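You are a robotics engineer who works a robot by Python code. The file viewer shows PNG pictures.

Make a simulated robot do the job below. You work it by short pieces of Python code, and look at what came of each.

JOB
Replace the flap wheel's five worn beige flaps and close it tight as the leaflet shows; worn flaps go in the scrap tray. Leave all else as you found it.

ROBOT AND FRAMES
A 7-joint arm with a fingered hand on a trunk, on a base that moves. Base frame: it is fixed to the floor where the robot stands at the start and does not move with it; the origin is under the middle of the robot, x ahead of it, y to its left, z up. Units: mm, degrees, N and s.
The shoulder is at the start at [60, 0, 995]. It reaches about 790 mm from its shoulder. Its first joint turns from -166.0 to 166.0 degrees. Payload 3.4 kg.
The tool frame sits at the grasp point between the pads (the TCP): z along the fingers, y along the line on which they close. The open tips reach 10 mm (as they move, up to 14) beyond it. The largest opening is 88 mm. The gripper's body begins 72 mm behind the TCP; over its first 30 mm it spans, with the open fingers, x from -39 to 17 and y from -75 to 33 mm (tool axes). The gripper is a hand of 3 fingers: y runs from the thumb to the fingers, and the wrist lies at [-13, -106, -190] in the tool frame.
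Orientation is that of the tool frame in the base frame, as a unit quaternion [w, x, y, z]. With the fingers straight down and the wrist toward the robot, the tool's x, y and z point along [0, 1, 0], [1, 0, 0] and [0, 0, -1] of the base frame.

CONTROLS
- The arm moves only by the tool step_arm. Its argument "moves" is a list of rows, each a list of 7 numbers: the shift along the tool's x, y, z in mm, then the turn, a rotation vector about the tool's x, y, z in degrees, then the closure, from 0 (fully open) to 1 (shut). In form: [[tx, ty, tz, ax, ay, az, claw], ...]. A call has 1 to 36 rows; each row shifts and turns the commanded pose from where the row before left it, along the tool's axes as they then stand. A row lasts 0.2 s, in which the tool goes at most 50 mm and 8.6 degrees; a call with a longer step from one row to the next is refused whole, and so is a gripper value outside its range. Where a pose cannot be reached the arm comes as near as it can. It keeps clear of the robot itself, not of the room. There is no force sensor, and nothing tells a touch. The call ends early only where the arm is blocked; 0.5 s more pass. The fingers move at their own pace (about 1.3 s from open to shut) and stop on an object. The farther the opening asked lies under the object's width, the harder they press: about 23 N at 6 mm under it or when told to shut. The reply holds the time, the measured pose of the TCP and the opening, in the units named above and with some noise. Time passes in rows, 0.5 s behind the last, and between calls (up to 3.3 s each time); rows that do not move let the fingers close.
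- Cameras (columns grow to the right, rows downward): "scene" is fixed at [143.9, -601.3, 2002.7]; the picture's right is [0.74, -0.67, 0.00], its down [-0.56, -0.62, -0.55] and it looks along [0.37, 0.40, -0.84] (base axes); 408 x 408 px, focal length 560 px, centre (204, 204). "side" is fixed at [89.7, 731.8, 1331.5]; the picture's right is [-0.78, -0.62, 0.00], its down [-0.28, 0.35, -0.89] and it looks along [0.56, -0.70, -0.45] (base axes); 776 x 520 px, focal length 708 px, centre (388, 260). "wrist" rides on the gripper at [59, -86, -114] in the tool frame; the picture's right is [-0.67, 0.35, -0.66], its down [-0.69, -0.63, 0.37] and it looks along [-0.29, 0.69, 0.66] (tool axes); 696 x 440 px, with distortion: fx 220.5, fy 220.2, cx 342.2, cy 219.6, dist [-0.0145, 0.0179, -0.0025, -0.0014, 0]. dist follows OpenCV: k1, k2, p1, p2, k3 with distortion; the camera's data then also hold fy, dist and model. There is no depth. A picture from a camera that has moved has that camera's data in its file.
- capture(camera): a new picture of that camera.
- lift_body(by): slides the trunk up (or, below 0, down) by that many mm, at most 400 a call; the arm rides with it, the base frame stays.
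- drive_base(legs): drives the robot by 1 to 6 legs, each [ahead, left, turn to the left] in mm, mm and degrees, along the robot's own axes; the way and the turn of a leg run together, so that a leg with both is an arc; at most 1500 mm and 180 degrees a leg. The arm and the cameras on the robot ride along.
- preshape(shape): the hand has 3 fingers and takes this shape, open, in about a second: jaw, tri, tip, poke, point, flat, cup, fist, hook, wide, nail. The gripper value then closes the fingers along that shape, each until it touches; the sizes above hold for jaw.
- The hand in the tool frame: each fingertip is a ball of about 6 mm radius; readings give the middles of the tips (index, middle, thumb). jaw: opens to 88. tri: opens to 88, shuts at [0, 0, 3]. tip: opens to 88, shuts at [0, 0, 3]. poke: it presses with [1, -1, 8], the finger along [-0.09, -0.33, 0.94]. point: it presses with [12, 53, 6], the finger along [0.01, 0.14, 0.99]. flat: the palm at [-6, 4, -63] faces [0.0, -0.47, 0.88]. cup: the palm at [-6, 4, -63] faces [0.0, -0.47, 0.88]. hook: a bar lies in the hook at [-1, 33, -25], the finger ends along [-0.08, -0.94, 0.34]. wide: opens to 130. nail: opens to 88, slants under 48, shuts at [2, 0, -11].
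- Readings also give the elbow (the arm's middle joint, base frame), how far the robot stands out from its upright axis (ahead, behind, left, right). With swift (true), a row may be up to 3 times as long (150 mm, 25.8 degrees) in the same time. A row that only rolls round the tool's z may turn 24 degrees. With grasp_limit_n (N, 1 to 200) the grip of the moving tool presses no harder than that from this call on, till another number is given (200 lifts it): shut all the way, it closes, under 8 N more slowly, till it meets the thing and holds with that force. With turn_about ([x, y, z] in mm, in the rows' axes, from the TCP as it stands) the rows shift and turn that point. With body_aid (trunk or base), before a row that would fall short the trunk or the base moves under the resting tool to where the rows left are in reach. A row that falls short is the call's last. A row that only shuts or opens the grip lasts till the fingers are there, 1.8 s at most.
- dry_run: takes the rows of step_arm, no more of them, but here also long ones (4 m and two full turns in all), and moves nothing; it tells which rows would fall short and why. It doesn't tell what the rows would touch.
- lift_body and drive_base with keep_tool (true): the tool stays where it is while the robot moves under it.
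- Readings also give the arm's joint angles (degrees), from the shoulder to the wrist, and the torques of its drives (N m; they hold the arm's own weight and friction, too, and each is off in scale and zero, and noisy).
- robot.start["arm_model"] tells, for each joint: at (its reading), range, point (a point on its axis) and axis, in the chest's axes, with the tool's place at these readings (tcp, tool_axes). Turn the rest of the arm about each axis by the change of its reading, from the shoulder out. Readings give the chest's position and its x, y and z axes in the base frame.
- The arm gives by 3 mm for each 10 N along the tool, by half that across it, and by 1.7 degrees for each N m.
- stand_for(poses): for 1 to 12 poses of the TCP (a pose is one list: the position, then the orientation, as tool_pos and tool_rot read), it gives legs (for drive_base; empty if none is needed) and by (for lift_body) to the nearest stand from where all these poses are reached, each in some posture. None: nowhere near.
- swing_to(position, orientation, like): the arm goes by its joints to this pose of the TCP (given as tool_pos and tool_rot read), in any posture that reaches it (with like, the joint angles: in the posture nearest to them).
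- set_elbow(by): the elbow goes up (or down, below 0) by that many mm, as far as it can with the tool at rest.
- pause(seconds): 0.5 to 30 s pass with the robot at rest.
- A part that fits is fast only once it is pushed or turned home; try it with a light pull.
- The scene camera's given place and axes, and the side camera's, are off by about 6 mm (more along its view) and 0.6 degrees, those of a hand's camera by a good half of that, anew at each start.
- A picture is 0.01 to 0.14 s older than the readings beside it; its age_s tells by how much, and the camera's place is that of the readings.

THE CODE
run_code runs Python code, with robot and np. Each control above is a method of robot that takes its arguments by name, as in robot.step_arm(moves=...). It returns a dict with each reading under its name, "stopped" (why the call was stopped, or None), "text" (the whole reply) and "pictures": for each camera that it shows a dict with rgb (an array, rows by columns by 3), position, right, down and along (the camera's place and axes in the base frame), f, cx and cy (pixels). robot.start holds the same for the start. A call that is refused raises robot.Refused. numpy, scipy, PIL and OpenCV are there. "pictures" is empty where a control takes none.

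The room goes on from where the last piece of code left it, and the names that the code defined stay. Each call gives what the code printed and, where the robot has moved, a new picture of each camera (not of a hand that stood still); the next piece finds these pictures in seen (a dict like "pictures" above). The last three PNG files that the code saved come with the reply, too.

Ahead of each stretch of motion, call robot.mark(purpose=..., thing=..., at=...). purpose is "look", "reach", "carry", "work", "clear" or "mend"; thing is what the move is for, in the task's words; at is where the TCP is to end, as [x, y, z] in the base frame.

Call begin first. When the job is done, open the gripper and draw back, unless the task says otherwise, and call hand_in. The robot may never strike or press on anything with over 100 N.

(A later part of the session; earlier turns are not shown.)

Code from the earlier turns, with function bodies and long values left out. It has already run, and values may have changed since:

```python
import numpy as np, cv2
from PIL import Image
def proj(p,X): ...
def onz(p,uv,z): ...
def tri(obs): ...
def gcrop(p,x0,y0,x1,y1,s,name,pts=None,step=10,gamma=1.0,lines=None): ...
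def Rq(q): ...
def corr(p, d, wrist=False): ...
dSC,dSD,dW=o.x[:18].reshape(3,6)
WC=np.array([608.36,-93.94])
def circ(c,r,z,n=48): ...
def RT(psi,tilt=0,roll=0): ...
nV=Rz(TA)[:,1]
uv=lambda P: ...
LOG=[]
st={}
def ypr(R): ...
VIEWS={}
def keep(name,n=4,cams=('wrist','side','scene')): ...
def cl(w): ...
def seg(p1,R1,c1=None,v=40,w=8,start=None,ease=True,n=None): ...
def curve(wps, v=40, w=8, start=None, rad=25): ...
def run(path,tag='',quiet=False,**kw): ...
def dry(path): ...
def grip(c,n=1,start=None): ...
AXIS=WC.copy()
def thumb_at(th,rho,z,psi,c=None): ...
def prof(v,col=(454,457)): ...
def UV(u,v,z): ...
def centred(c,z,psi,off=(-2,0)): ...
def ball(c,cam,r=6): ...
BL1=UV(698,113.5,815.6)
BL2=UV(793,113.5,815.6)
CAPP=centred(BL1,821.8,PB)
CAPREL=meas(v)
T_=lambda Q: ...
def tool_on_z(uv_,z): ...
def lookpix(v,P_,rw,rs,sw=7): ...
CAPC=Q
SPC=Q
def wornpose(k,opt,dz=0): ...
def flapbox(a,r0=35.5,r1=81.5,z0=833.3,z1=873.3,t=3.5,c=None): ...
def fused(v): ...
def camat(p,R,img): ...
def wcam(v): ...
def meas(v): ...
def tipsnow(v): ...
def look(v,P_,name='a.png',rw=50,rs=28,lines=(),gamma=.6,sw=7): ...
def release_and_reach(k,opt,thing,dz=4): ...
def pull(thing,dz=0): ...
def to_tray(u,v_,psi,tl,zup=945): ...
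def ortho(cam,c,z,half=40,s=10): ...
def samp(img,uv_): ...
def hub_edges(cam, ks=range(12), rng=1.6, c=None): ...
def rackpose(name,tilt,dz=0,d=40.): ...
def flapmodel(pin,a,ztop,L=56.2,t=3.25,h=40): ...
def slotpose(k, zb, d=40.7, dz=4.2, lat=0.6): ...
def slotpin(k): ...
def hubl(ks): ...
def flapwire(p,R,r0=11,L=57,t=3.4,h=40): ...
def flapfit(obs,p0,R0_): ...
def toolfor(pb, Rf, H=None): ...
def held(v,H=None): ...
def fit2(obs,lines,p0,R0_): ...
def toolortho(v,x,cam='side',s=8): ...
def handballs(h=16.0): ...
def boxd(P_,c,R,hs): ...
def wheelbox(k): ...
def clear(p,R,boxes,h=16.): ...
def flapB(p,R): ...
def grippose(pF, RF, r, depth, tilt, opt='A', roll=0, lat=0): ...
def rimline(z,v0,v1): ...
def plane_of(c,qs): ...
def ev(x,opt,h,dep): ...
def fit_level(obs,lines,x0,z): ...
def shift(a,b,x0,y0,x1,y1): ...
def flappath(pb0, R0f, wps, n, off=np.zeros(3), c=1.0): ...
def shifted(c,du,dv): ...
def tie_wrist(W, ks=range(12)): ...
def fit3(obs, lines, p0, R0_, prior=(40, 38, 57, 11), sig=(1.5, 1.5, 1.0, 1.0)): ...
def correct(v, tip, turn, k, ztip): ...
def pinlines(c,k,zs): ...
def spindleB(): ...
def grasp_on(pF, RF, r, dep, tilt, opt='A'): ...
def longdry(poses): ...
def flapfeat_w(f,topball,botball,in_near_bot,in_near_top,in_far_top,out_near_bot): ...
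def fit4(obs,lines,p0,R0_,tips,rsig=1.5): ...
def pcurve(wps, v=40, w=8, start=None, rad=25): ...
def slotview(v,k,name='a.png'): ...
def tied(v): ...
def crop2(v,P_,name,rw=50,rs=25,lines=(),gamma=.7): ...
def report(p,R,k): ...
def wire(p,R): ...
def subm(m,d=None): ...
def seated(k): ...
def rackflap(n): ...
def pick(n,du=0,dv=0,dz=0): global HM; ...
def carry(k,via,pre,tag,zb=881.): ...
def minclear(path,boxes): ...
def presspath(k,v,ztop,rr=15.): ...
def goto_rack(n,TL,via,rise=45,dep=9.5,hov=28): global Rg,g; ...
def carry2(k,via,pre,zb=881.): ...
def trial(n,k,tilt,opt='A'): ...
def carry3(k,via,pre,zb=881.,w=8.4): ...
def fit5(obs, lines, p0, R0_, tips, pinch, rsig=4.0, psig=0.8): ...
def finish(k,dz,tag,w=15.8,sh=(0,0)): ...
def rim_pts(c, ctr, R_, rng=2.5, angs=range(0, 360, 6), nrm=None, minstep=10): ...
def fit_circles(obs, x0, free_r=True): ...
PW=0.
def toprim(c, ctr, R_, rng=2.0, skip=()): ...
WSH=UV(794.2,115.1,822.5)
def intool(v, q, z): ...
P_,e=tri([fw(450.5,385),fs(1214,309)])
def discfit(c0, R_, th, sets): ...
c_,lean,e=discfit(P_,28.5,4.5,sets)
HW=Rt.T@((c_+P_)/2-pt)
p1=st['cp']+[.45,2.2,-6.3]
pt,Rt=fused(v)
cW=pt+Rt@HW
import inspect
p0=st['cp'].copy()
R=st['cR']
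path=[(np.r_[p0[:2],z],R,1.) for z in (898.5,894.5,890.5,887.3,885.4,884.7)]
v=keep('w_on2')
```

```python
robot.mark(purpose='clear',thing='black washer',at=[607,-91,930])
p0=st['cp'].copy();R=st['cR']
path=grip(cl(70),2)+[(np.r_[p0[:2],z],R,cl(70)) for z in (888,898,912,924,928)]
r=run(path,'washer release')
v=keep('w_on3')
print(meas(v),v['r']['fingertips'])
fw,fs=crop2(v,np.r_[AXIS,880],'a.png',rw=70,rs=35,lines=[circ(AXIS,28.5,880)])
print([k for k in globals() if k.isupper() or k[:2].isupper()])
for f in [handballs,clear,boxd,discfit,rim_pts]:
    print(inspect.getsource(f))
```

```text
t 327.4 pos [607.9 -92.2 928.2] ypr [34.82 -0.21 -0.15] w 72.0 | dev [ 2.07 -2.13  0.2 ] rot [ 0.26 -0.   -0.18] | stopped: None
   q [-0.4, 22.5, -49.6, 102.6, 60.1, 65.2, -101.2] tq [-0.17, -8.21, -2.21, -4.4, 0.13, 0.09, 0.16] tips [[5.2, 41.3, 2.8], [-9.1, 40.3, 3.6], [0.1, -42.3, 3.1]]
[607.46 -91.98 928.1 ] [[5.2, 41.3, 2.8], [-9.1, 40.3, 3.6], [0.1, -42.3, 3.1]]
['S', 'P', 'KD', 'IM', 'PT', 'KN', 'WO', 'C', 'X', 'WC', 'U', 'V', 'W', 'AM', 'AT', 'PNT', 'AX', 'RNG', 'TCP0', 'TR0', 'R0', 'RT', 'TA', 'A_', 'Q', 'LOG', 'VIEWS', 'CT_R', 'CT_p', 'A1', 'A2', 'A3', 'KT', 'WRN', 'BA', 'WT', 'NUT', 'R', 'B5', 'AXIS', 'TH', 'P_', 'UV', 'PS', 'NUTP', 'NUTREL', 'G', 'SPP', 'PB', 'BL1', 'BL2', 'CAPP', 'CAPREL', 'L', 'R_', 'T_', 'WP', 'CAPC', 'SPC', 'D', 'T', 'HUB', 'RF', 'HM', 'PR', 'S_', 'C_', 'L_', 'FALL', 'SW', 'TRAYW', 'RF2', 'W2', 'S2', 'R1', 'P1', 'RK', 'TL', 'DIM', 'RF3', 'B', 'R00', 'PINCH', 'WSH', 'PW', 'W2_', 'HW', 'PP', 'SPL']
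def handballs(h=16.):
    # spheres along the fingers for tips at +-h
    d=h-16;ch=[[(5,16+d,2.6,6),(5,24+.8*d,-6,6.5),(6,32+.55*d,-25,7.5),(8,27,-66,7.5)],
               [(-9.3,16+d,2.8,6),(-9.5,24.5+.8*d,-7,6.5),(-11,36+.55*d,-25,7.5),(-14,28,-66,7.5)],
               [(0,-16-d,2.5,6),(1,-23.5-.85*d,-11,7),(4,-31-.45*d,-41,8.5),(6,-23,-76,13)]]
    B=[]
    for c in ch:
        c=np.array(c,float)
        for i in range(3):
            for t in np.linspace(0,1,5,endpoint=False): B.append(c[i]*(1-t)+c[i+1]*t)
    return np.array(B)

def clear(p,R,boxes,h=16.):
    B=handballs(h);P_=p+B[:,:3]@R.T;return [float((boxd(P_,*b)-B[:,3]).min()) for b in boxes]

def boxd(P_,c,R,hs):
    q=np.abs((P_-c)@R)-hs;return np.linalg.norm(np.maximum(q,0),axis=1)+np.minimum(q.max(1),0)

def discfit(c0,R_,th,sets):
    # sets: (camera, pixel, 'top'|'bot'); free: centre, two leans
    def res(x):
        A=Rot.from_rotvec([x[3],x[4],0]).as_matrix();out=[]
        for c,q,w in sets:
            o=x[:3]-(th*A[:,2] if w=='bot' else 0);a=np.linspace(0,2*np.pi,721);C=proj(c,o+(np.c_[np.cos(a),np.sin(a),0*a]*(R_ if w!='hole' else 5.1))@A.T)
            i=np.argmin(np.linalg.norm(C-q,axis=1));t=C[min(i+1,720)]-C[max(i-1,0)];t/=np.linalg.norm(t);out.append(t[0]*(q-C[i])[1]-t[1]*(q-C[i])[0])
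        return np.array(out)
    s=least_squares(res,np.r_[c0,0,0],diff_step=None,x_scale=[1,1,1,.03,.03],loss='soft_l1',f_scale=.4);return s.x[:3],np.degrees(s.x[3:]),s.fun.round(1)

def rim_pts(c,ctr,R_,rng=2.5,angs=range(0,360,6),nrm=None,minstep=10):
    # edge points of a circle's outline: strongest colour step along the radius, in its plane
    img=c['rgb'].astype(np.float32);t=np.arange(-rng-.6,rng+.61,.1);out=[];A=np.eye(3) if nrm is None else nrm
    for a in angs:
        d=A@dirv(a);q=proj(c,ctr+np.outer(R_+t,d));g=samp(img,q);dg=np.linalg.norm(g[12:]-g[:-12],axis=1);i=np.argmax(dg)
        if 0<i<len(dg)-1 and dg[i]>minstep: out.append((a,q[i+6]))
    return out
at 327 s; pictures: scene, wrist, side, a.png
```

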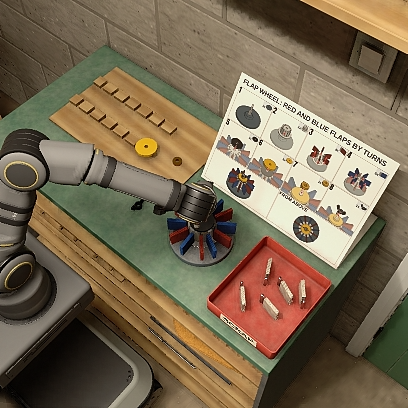

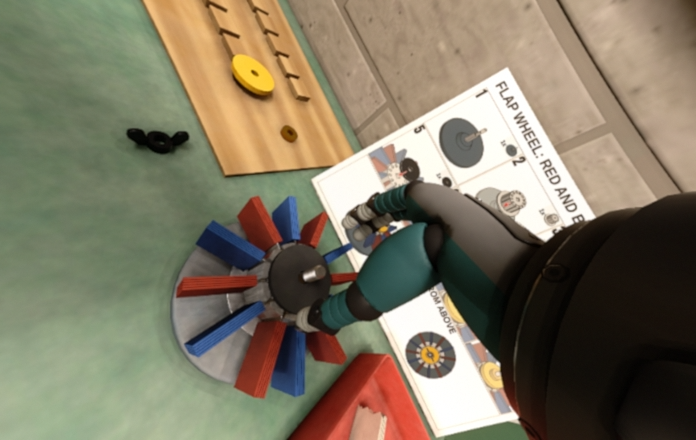

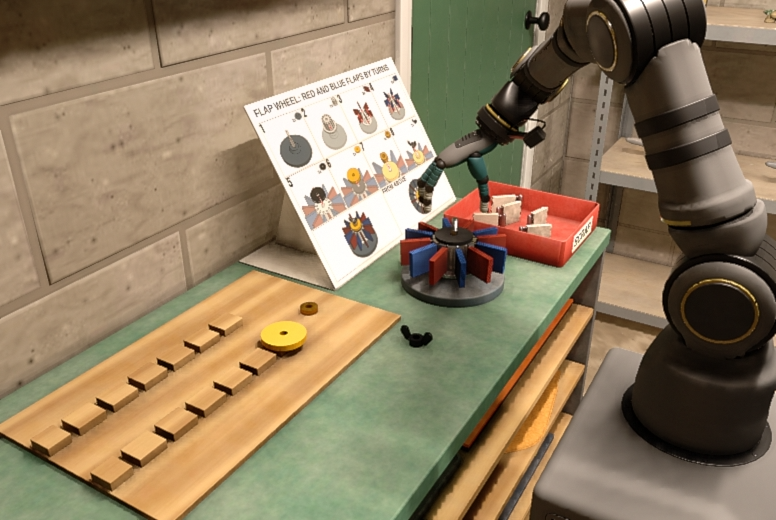

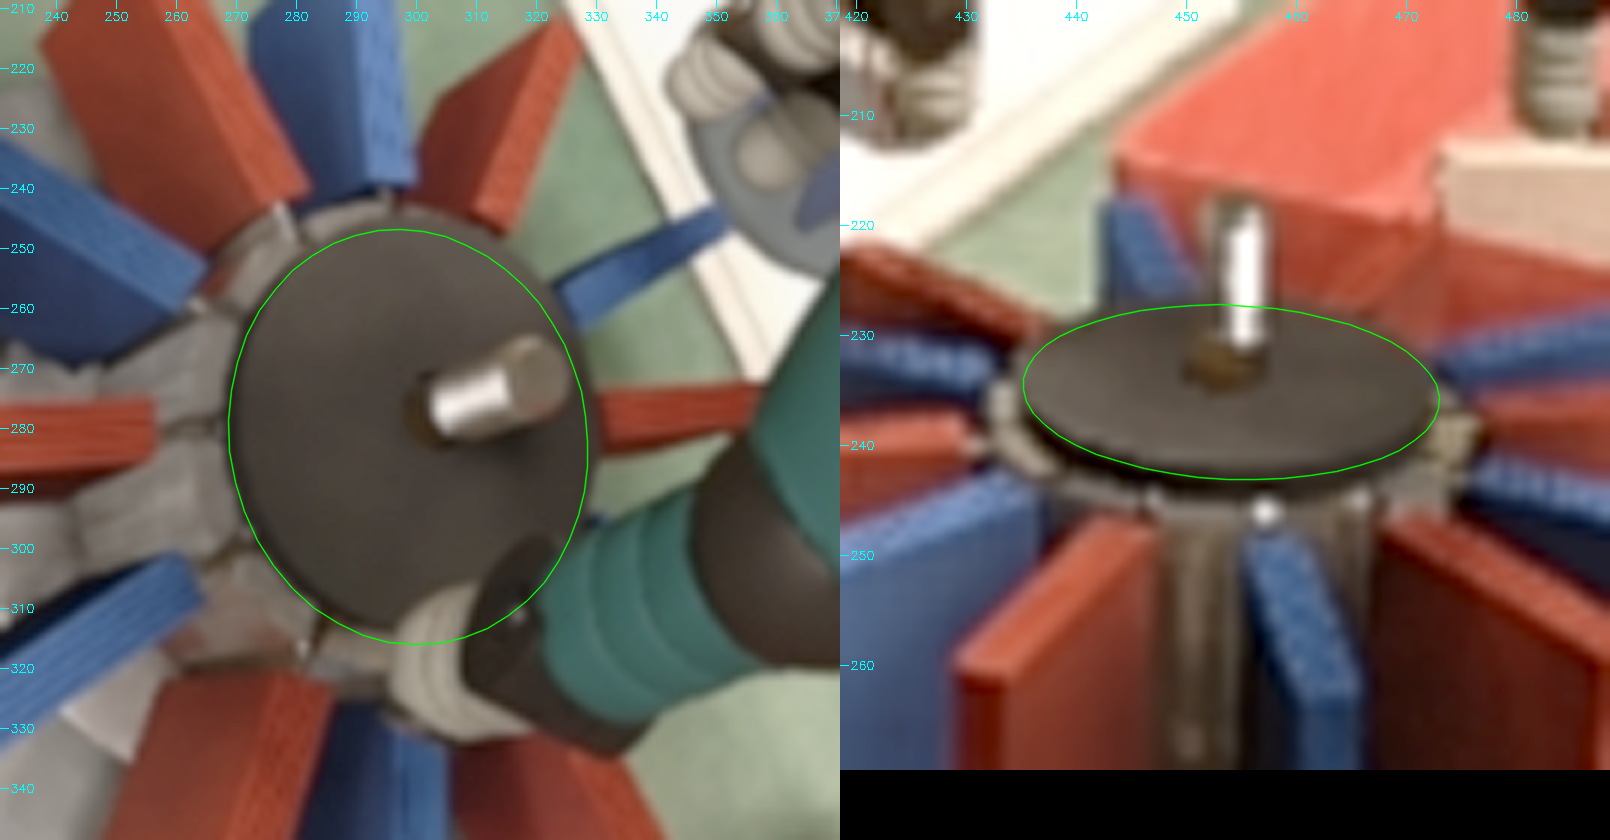

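```python
print(BL1,BL2,CAPP,CAPREL,uv(CAPC),WSH,PW)
for t,r in LOG[-12:]: print(t,np.round(r['tool_pos'],1),np.round(ypr(Rq(r['tool_rot'])),1),np.round(r['joints'],0) if 'joints' in r else '')
v=VIEWS['w_on3'];cs=shifted(corr(v['side'],dSD),0,.5)
L=[circ(CAPC,29.5,CAPC[2])]
for psi in (7.6,35):
    p=centred(CAPC,824.6,psi);R=RT(psi)
    for t in [[5.2, 41.3, 2.8], [-9.1, 40.3, 3.6], [0.1, -42.3, 3.1]]:
        q=p+R@np.array(t);L.append(circ(q,6,818));print(psi,np.round(uv(q),1))
u_,v_=proj(cs,CAPC)[0]
im=gcrop(cs,int(u_-70),int(v_-50),int(u_+70),int(v_+50),9,'a.png',gamma=.8,lines=[proj(cs,l) for l in L])
```

```text
[676.86 204.82 815.6 ] [771.02 217.38 815.6 ] [677.87 206.54 821.8 ] [678.29 206.79 823.53] [697.46 110.   825.78] [772.   219.13 822.5 ] 0.0
B1 mouth [568.6 -50.4 906.6] [-137.4    6.1   -4.6] 
B1 in 1 [568.6 -52.4 892.6] [-137.3    6.2   -4.5] 
B1_in2 [568.6 -50.2 874. ] [-137.4    6.1   -4.6] 
to washer [772.8 222.3 845.8] [ 0.  -0.  -0.2] 
astride washer [773.6 220.3 824.2] [ 0.  -0.  -0.2] 
grip washer [772.9 221.2 823.9] [ 0.  -0.  -0.2] 
lift washer [774.  221.4 845.1] [ 0.  -0.  -0.2] 
washer to spindle [607.2 -93.8 917.8] [34.8 -0.2 -0.2] 
washer mouth [607.8 -90.5 911.6] [34.8 -0.2 -0. ] 
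washer on [607.9 -90.5 902. ] [34.8 -0.2 -0.2] 
washer down [607.2 -91.1 884.4] [34.8 -0.1 -0.1] 
washer release [607.9 -92.2 928.2] [34.8 -0.2 -0.2] 
7.6 [738.8 117.2 821.8]
7.6 [737.8 102.9 821. ]
7.6 [655.2 112.1 821.5]
35 [730.8 135.4 821.8]
35 [736.5 122.2 821. ]
35 [658.9  92.4 821.5]
at 327 s; pictures: a.png
```

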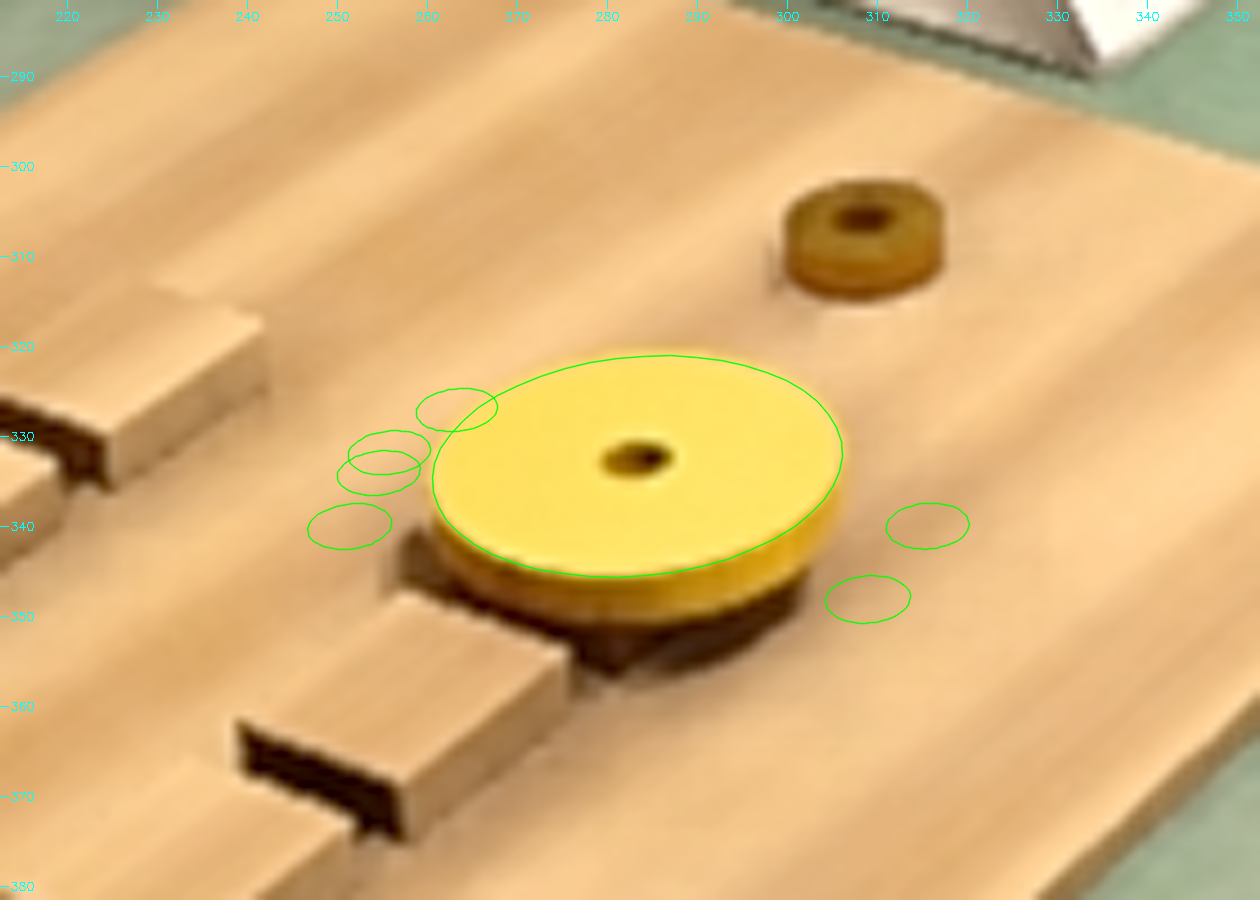

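```python
PC=18.
tgt=centred(CAPC+np.r_[nV[:2]*1.5,0],846,PC)
robot.mark(purpose='reach',thing='yellow cap',at=list(np.round(centred(CAPC,824.6,PC),1)))
path=curve([(np.r_[625,-20,932],(31,0),cl(72)),(np.r_[tgt[:2]+[-4,-20],890],(PC,0),cl(72)),(tgt,(PC,0),cl(72))],v=42,w=8,rad=40)
dry(path)
r=run(path,'to cap')
v=keep('cap1')
print(meas(v),v['r']['fingertips'])
fw,fs=look(v,CAPC,'a.png',rw=55,rs=35,lines=[circ(CAPC,29.5,CAPC[2]),circ(CAPC,5.1,CAPC[2])])
```

```text
every row is in reach
fingertips at the last pose, as now bent (base frame): [[714.0, 222.0, 843.0], [719.0, 208.0, 842.0], [637.0, 191.0, 843.0]]
t 329.7 pos [675.2 205.6 846.1] ypr [17.98 -0.   -0.  ] w 73.0 | dev [-0.77  0.93  0.1 ] rot [ 0.    0.   -0.02] | stopped: None
   q [-39.8, 29.3, -37.6, 107.8, 60.9, 18.8, -52.4] tq [0.2, -8.79, -2.23, -3.91, 0.05, -0.37, 0.08] tips [[5.1, 41.6, 2.8], [-9.1, 40.3, 3.6], [-0.4, -42.6, 3.3]]
[675.39 205.37 845.83] [[5.1, 41.6, 2.8], [-9.1, 40.3, 3.6], [-0.4, -42.6, 3.3]]
at 330 s; pictures: scene, wrist, side, a.png
```

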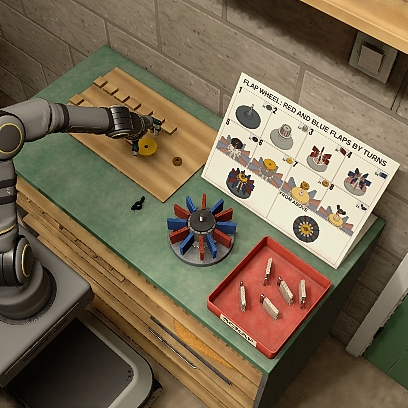

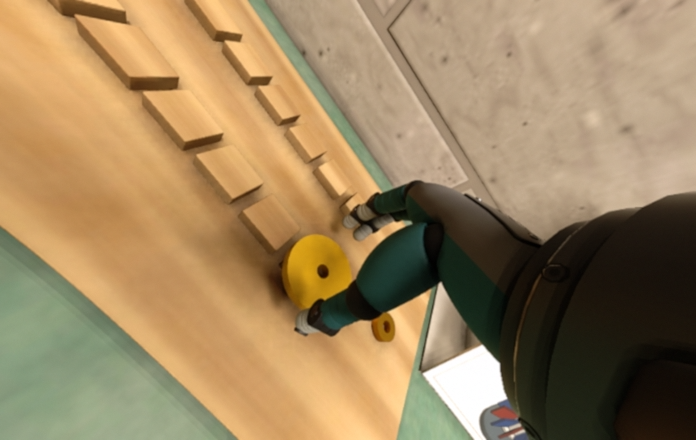

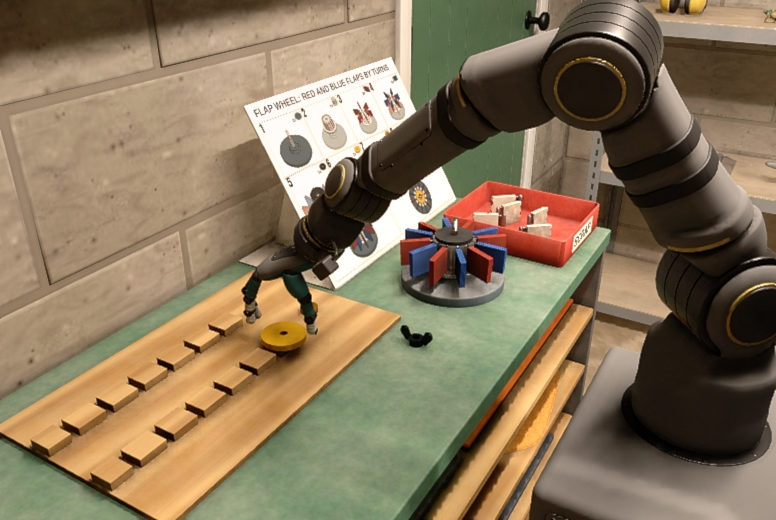

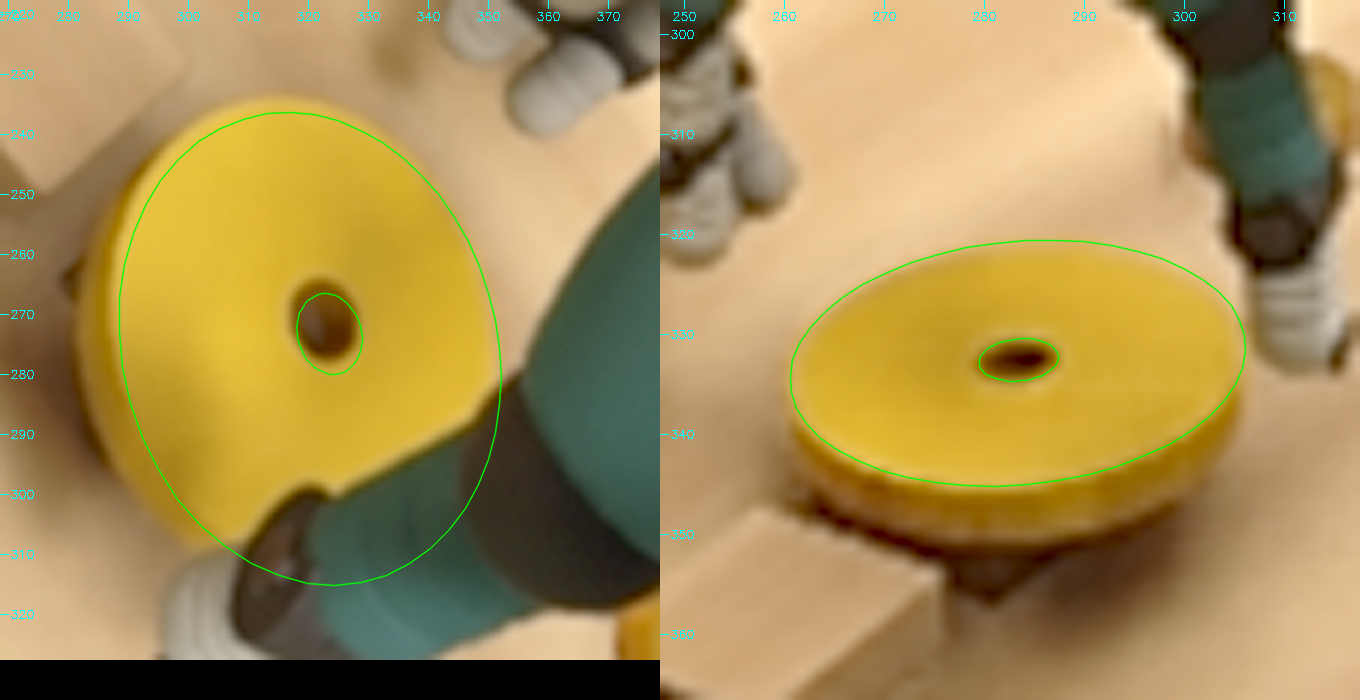

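```python
v=VIEWS['cap1']
X,e=tri([fw(324,320),fs(1018,358)]);print(X,e,uv(X))
cw,q=fw(324,320)
for z in (825,826,827,828): print(z,onz(cw,q,z),uv(onz(cw,q,z)))
# spacer too
fw2,fs2=look(v,SPC,'b.png',rw=30,rs=20,lines=[circ(SPC,12,SPC[2]),circ(SPC,5.1,SPC[2])])
```

```text
[674.91 203.49 828.12] [array([-0.32,  0.51]), array([-0.29, -0.17])] [695.89 112.44 828.12]
825 [677.75 202.84 825.  ] [698.62 111.42 825.  ]
826 [677.   203.09 826.  ] [697.91 111.77 826.  ]
827 [676.24 203.34 827.  ] [697.2  112.11 827.  ]
828 [675.49 203.59 828.  ] [696.48 112.46 828.  ]
at 330 s; pictures: b.png
```

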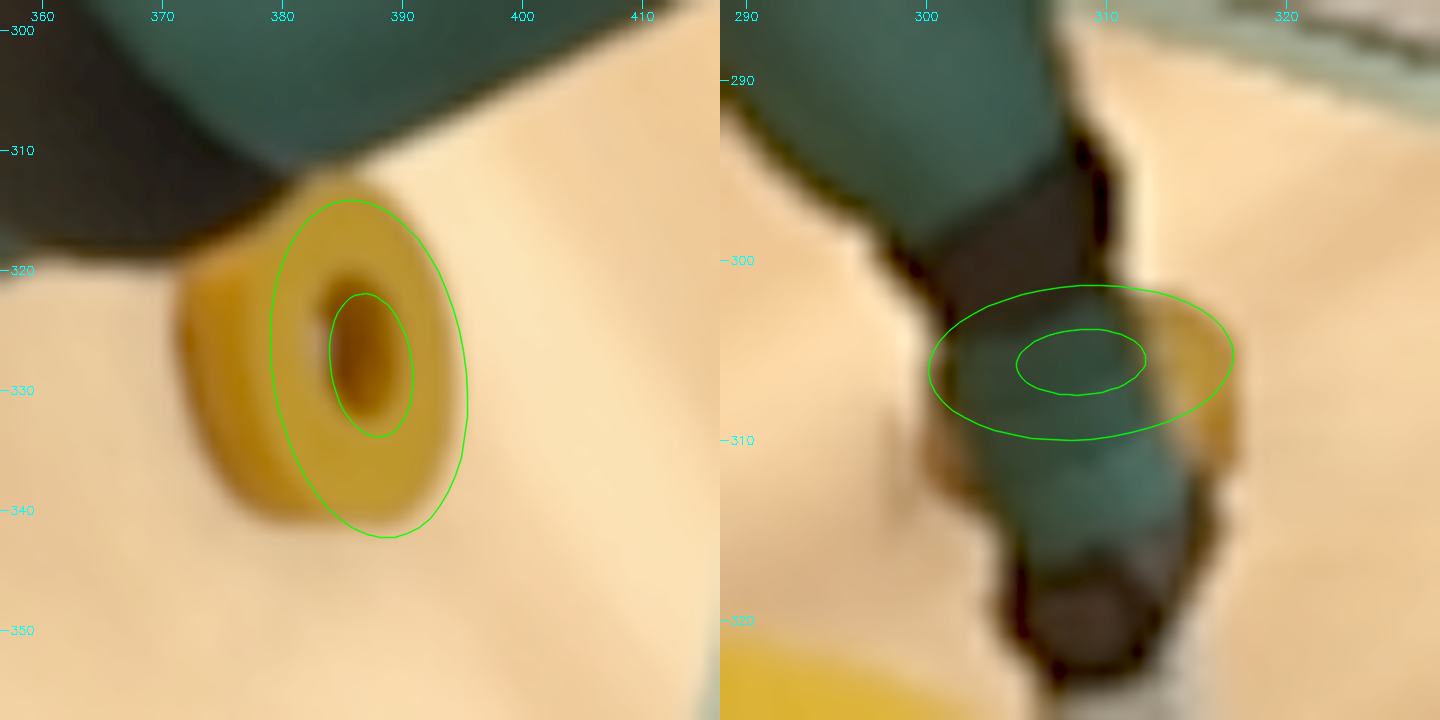

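```python
CAP2=np.array([675.8,203.4,827.4])
tgt=centred(CAP2,825.9,PC)+[0.4,-0.5,0]
robot.mark(purpose='reach',thing='yellow cap',at=list(np.round(tgt,1)))
path=seg(tgt,RT(PC),cl(72),v=8)
r=run(path,'astride cap')
v=keep('cap2')
print(meas(v),v['r']['fingertips'],np.round(tipsnow(v),1))
fw,fs=look(v,CAP2,'a.png',rw=55,rs=35,lines=[circ(CAP2,29.5,CAP2[2]),circ(CAP2,5.1,CAP2[2]),circ(CAP2,29.5,CAP2[2]-8.4)])
```

```text
t 331.1 pos [675.3 205.5 825. ] ypr [17.98 -0.   -0.  ] w 73.0 | dev [-0.28  0.7  -0.9 ] rot [ 0.    0.   -0.02] | stopped: None
   q [-34.6, 30.6, -31.5, 108.5, 66.7, 15.7, -59.3] tq [-0.21, -9.52, -1.92, -3.98, 0.1, -0.34, 0.05] tips [[5.1, 41.6, 2.8], [-9.1, 40.3, 3.6], [-0.4, -42.6, 3.3]]
[675.14 204.46 825.33] [[5.1, 41.6, 2.8], [-9.1, 40.3, 3.6], [-0.4, -42.6, 3.3]] [[713.1 222.2 822.6]
 [716.3 208.3 821.8]
 [634.8 190.9 822. ]]
at 331 s; pictures: scene, wrist, side, a.png
```

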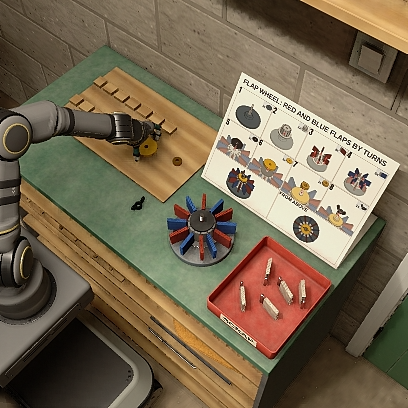

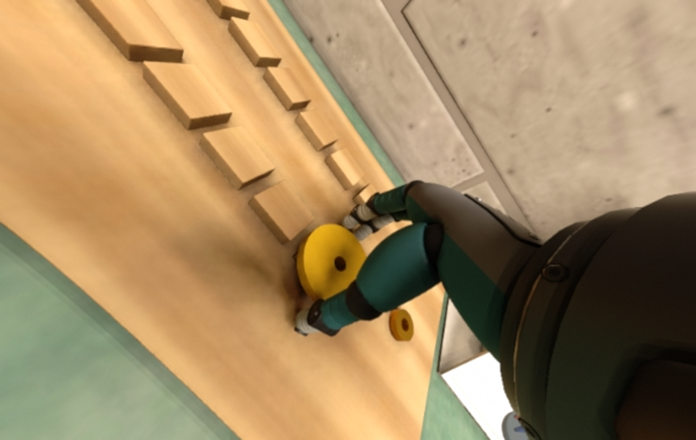

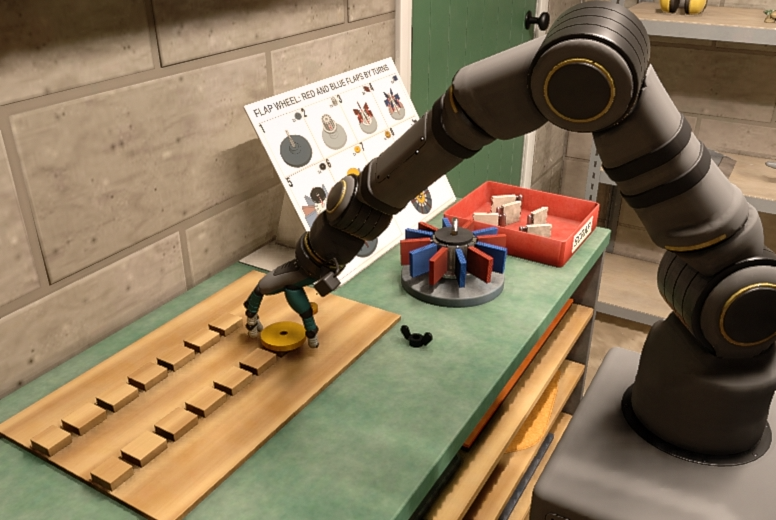

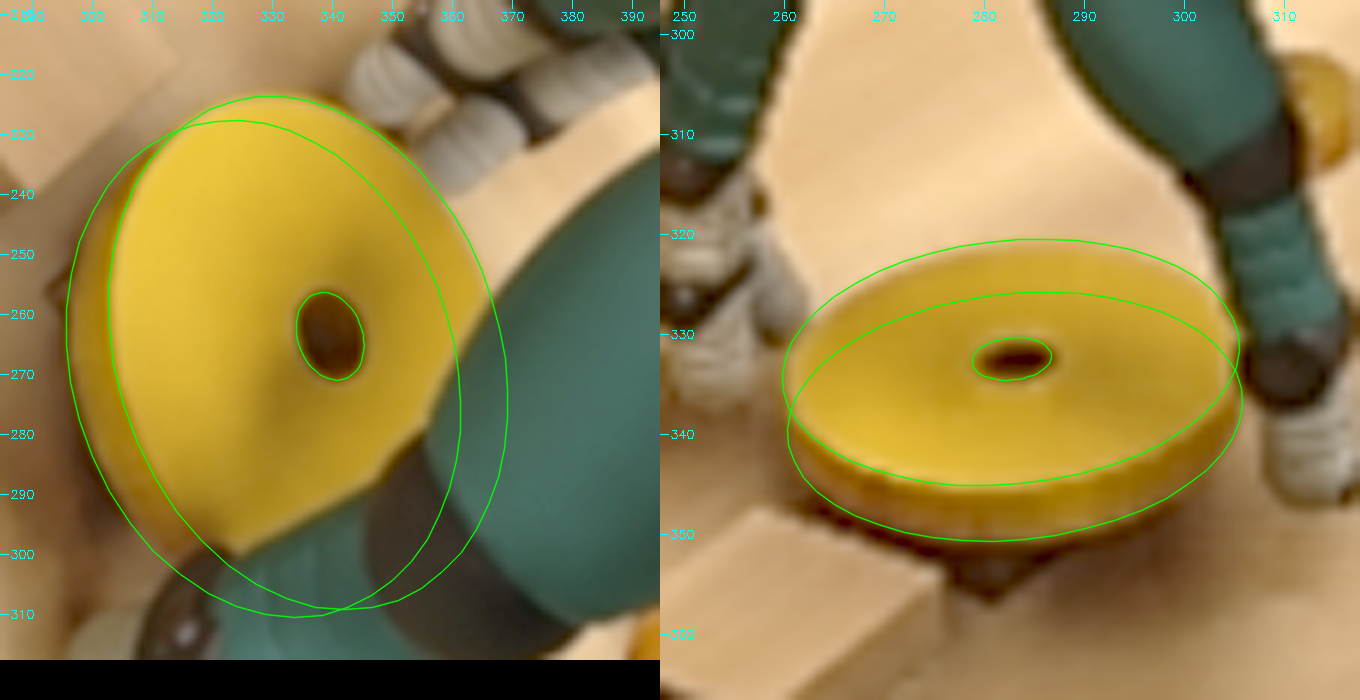

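```python
r=run(grip(1.,4),'grip cap',grasp_limit_n=13)
v=keep('cap3',cams=('wrist','side'))
print(meas(v),v['r']['fingertips'])
fw,fs=look(v,CAP2,'a.png',rw=55,rs=35,lines=[circ(CAP2,29.5,CAP2[2]),circ(CAP2,5.1,CAP2[2]),circ(CAP2,29.5,CAP2[2]-8.4)])
```

```text
t 333.3 pos [676.1 205.  825. ] ypr [17.98 -0.07 -0.09] w 48.5 | dev [ 0.52  0.2  -0.9 ] rot [ 0.09 -0.07 -0.02] | stopped: None
   q [-34.6, 30.6, -31.4, 108.5, 66.8, 15.6, -59.3] tq [-0.43, -9.74, -2.1, -4.34, 0.04, -0.27, 0.07] tips [[5.2, 28.5, 3.6], [-10.3, 29.0, 2.6], [-0.2, -32.3, 3.0]]
[675.58 204.74 825.28] [[5.2, 28.5, 3.6], [-10.3, 29.0, 2.6], [-0.2, -32.3, 3.0]]
at 333 s; pictures: scene, wrist, side, a.png
```

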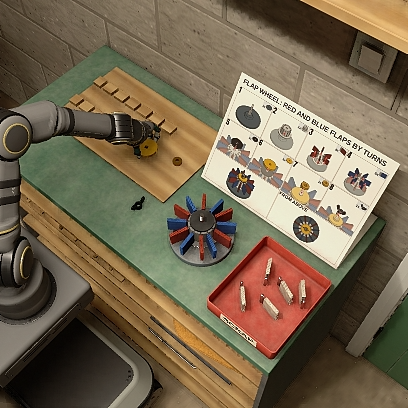

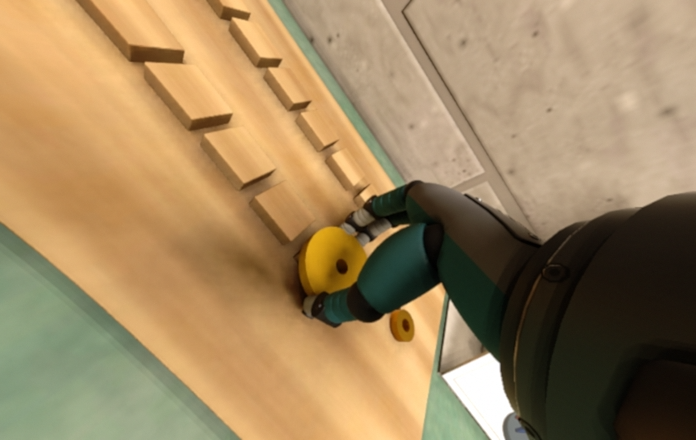

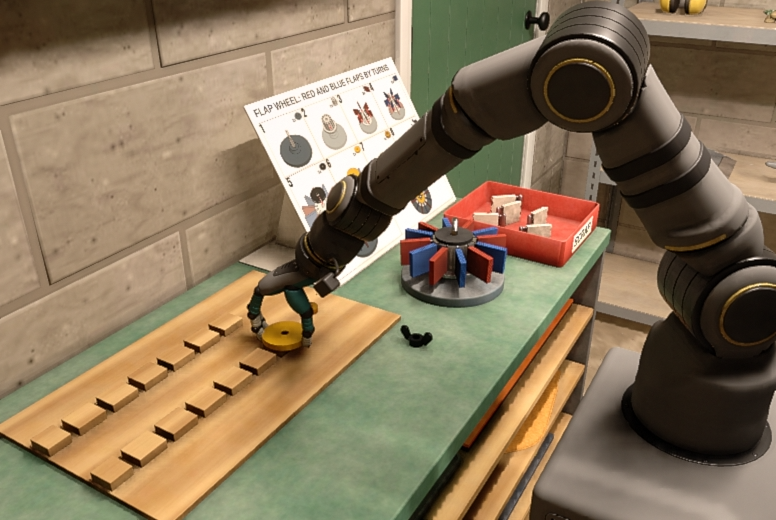

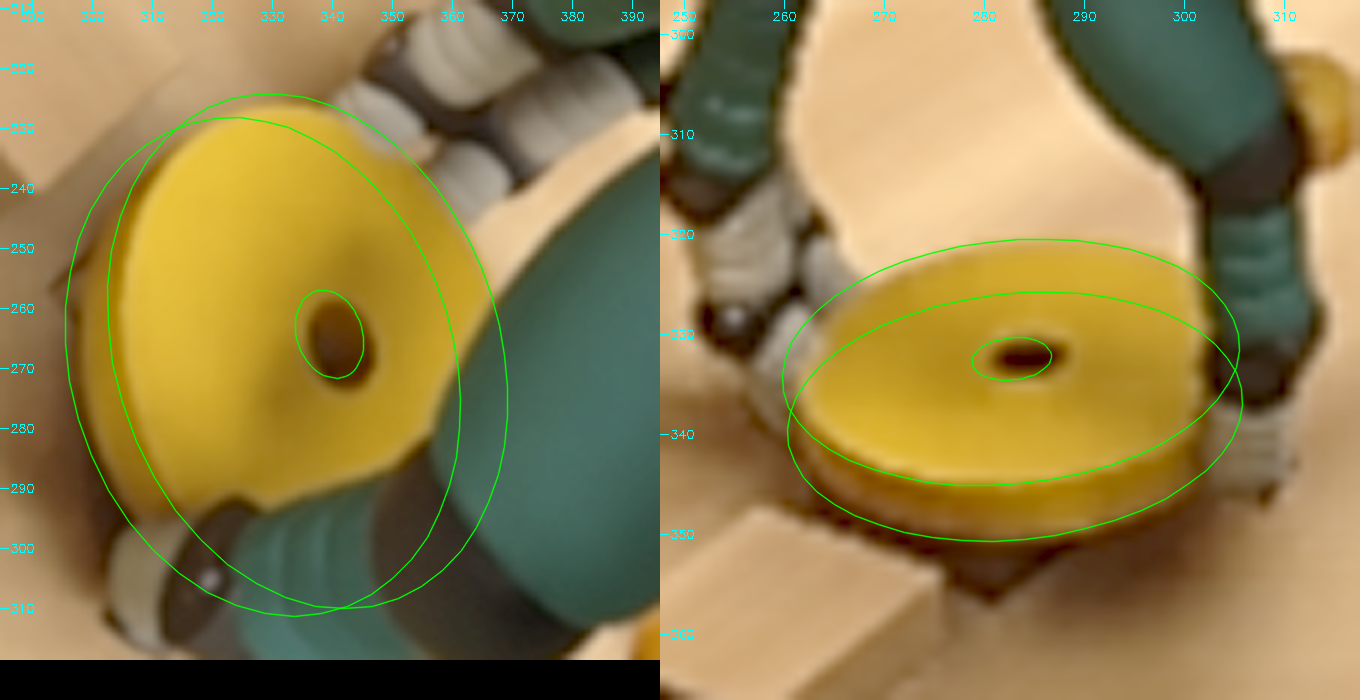

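```python
for t,r in LOG:
    if 'cap' in t.lower(): print(t,np.round(r['tool_pos'],1),np.round(ypr(Rq(r['tool_rot'])),1),r['fingertips'])
v=VIEWS['cap3']
X,e=tri([fw(342,345),fs(1027,356)]);print(X,e)
p_,R_=fused(v);print(R_.T@(X-p_))
T=tipsnow(v)
def ball(c,cam,r=6):
    a=np.linspace(0,2*np.pi,33);return c+r*(np.outer(np.cos(a),cam['right'])+np.outer(np.sin(a),cam['down']))
cs=corr(v['side'],dSD)
u_,v_=proj(cs,X)[0]
im=gcrop(cs,u_-40,v_-30,u_+40,v_+30,14,'a.png',gamma=.7,lines=[proj(cs,ball(t,cs)) for t in T]+[proj(cs,circ(X,29.5,X[2]))])
```

```text
over cap [611.7 -90.6 911.5] [-82.2  -0.1  -0. ] [[5.2, 43.3, 3.5], [-8.8, 44.3, 3.2], [-0.2, -43.8, 2.0]]
grip cap [609.9 -91.6 887.3] [-82.2  -0.1  -0.1] [[5.4, 31.0, 3.0], [-10.2, 30.8, 3.7], [0.5, -31.3, 2.7]]
cap up [610.8 -90.  901.1] [-82.2  -0.2  -0.1] [[5.2, 30.9, 4.1], [-8.4, 31.1, 2.6], [1.4, -30.9, 1.7]]
cap down [678.6 206.8 825.6] [-30.2  -0.   -0.2] [[3.9, 29.6, 4.2], [-8.4, 31.1, 2.6], [-1.2, -31.2, 1.9]]
cap set [677.3 206.8 824. ] [-30.2  -0.1  -0.3] [[3.9, 29.6, 4.2], [-8.4, 31.1, 2.6], [-0.1, -31.3, 2.1]]
cap open [678.5 208.2 820. ] [-30.1  -0.   -0.2] [[5.8, 41.1, 4.2], [-10.4, 40.4, 3.3], [0.1, -42.8, 1.6]]
to cap [675.2 205.6 846.1] [18. -0. -0.] [[5.1, 41.6, 2.8], [-9.1, 40.3, 3.6], [-0.4, -42.6, 3.3]]
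astride cap [675.3 205.5 825. ] [18. -0. -0.] [[5.1, 41.6, 2.8], [-9.1, 40.3, 3.6], [-0.4, -42.6, 3.3]]
grip cap [676.1 205.  825. ] [18.  -0.1 -0.1] [[5.2, 28.5, 3.6], [-10.3, 29.0, 2.6], [-0.2, -32.3, 3.0]]
[675.81 201.24 827.15] [array([-0.6 ,  0.72]), array([-0.38, -0.31])]
[-3.4  -0.86 -1.87]
at 333 s; pictures: a.png
```

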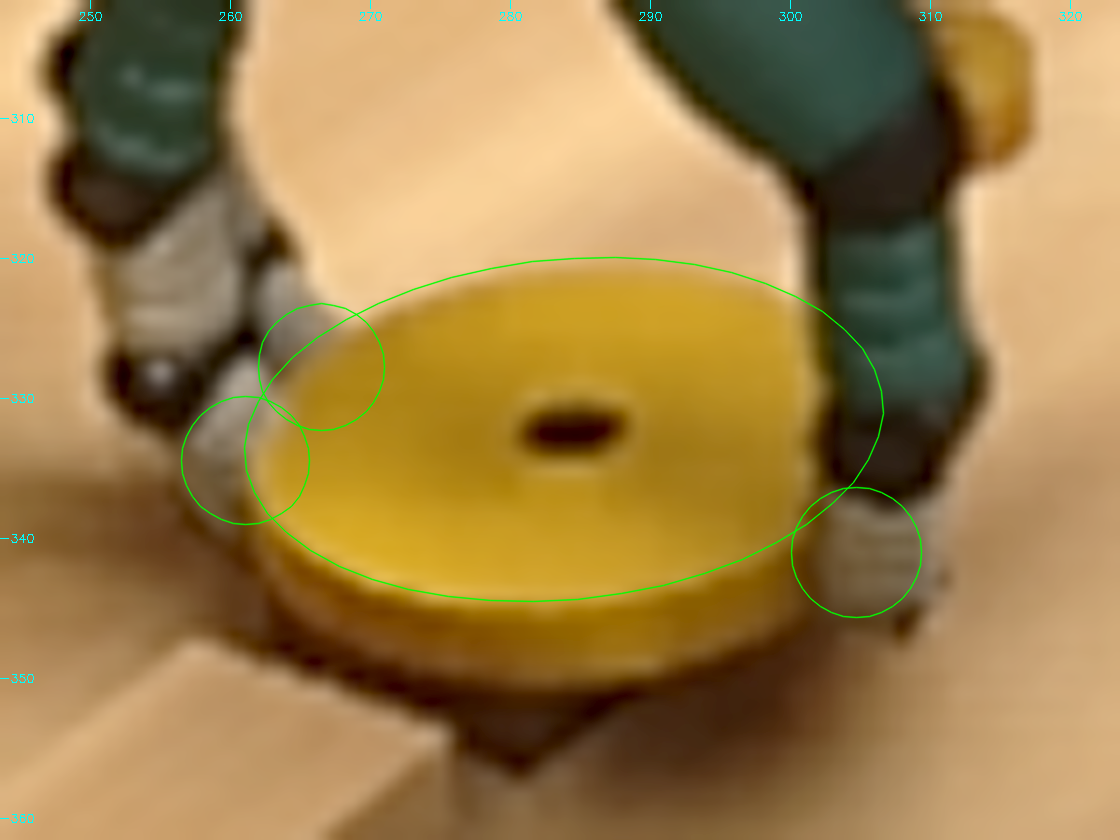

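```python
HC=np.array([-3.0,-0.9,-1.9])
tg=np.r_[AXIS,0]-RT(35)@np.r_[HC[:2],0];tg[2]=920.5;tg[:2]-=[1.5,-1.0]
robot.mark(purpose='carry',thing='yellow cap',at=list(np.round(np.r_[tg[:2],888],1)))
p0=st['cp'].copy();R=st['cR']
path=[(p0+[0,0,dz],R,1.) for dz in (2,7,16)]
path+=curve([(p0+[-4,-12,60],(PC+1,0),1.),(np.r_[tg[:2]+[12,60],938],(32,0),1.),(np.r_[tg[:2]+[1,5],932],(35,0),1.)],v=36,w=8,start=path[-1],rad=40)
path+=seg(tg,RT(35),1.,v=6,start=path[-1])
dry(path)
r=run(path,'cap to spindle')
v=keep('cap4')
print(meas(v),v['r']['fingertips'])
p_,R_=fused(v);Xh=p_+R_@HC
print(Xh-np.r_[AXIS,907.2])
fw,fs=look(v,Xh,'a.png',rw=55,rs=35,lines=[circ(Xh,29.5,Xh[2]),circ(Xh,5.1,Xh[2]),circ(Xh,29.5,Xh[2]-8.4),circ(AXIS,28.5,880)])
```

```text
every row is in reach
fingertips at the last pose, as now bent (base frame): [[628.0, -69.0, 916.0], [636.0, -81.0, 917.0], [580.0, -108.0, 917.0]]
t 337.3 pos [608.  -88.1 920.4] ypr [35.23 -0.   -0.  ] w 48.1 | dev [ 2.7   0.69 -0.1 ] rot [0.   0.   0.23] | stopped: None
   q [-1.0, 23.1, -49.9, 103.7, 61.3, 64.5, -102.8] tq [0.0, -7.72, -1.96, -4.67, 0.29, 0.07, 0.06] tips [[4.5, 27.8, 3.1], [-8.6, 29.4, 4.3], [-0.2, -32.3, 3.0]]
[606.94 -89.29 920.28] [[4.5, 27.8, 3.1], [-8.6, 29.4, 4.3], [-0.2, -32.3, 3.0]]
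[ 0.15  0.51 14.98]
at 337 s; pictures: scene, wrist, side, a.png
```

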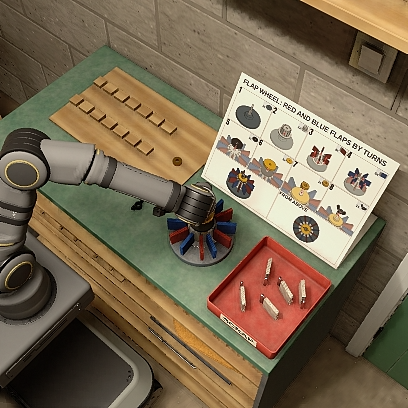

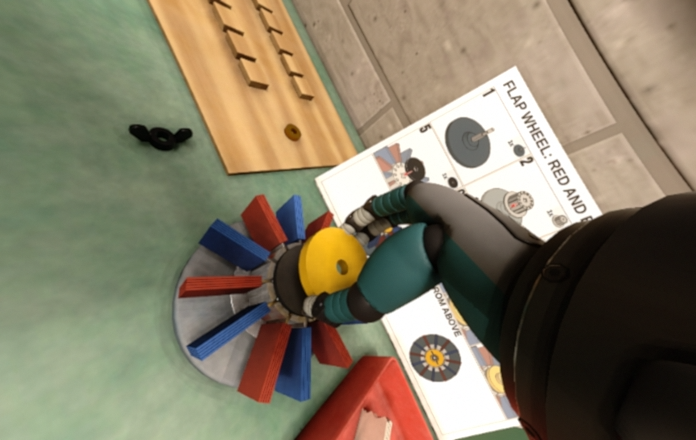

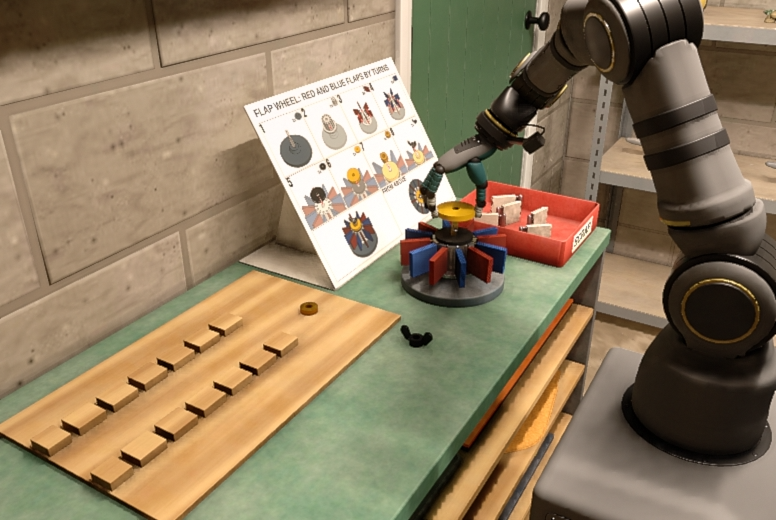

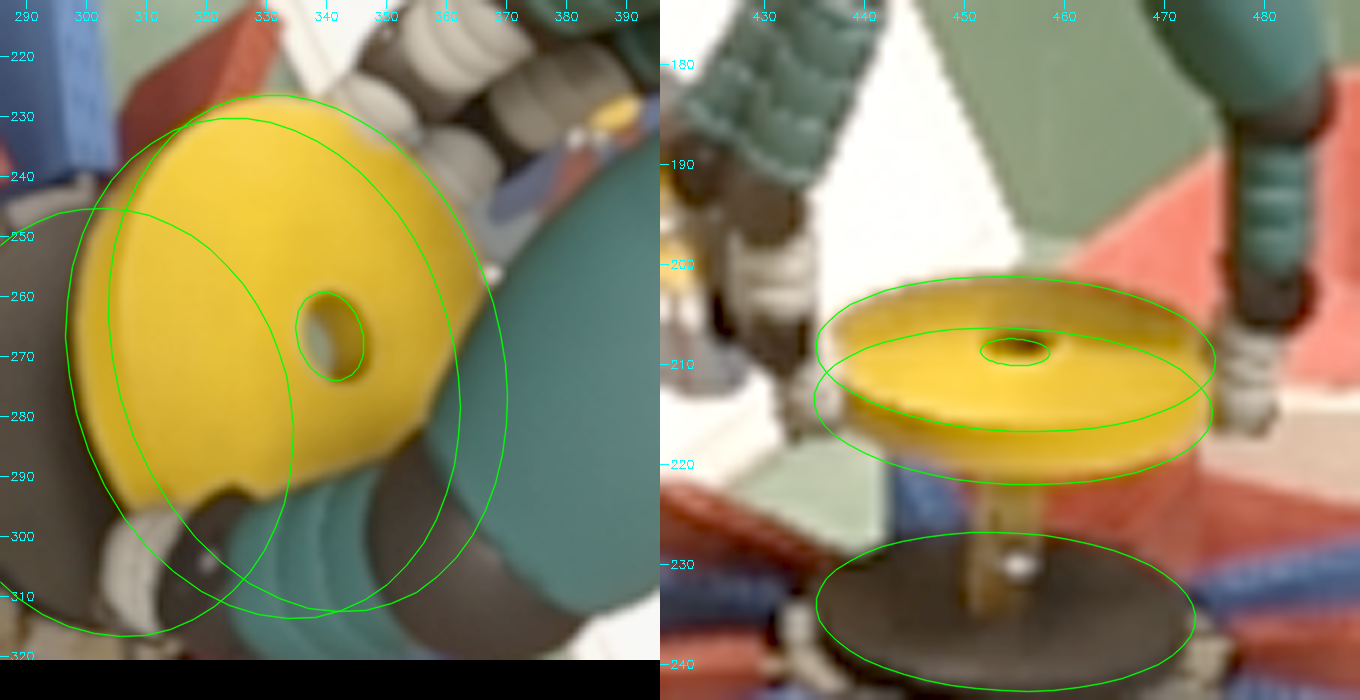

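```python
v=VIEWS['cap4']
cw=wcam(v);cs=shifted(corr(v['side'],dSD),0,.5)
qw=fw(334,337)[1];qs=fs(1023,347)[1]
X,e=tri([(cw,qw),(cs,qs)]);print(qw,qs,X-np.r_[AXIS,907.2],e)
p_,R_=fused(v);print('tool',R_.T@(X-p_))
# same for the spindle tip in the earlier picture of the threaded washer
for nm,qw2,qs2 in (('w_on3',(319.8,271.5),(454.5,218.6)),):
    v2=VIEWS[nm];X2,e2=tri([(wcam(v2),np.array(qw2)),(shifted(corr(v2['side'],dSD),0,.5),np.array(qs2))]);print(nm,X2-np.r_[AXIS,907.2],e2)
sp=[circ(AXIS,4,907.2),circ(AXIS,4,880),circ(X,5.1,X[2]),circ(X,5.1,X[2]-8.4),circ(X,28.7,X[2]),circ(X,28.7,X[2]-8.4)]
a=gcrop(cs,425,190,485,250,14,None,gamma=.7,lines=[proj(cs,l) for l in sp])
b=gcrop(cw,290,220,374,304,10,None,gamma=.7,lines=[proj(cw,l) for l in sp])
Image.fromarray(np.hstack([a,b])).save('a.png')
```

```text
[341.25 266.75] [455.85 208.25] [-1.03  0.23 16.76] [array([-0.,  0.]), array([-0., -0.])]
tool [-2.55 -2.03 -3.68]
w_on3 [ 0.77 -0.5  -0.76] [array([ 0.16, -0.1 ]), array([0.07, 0.06])]
at 337 s; pictures: a.png
```

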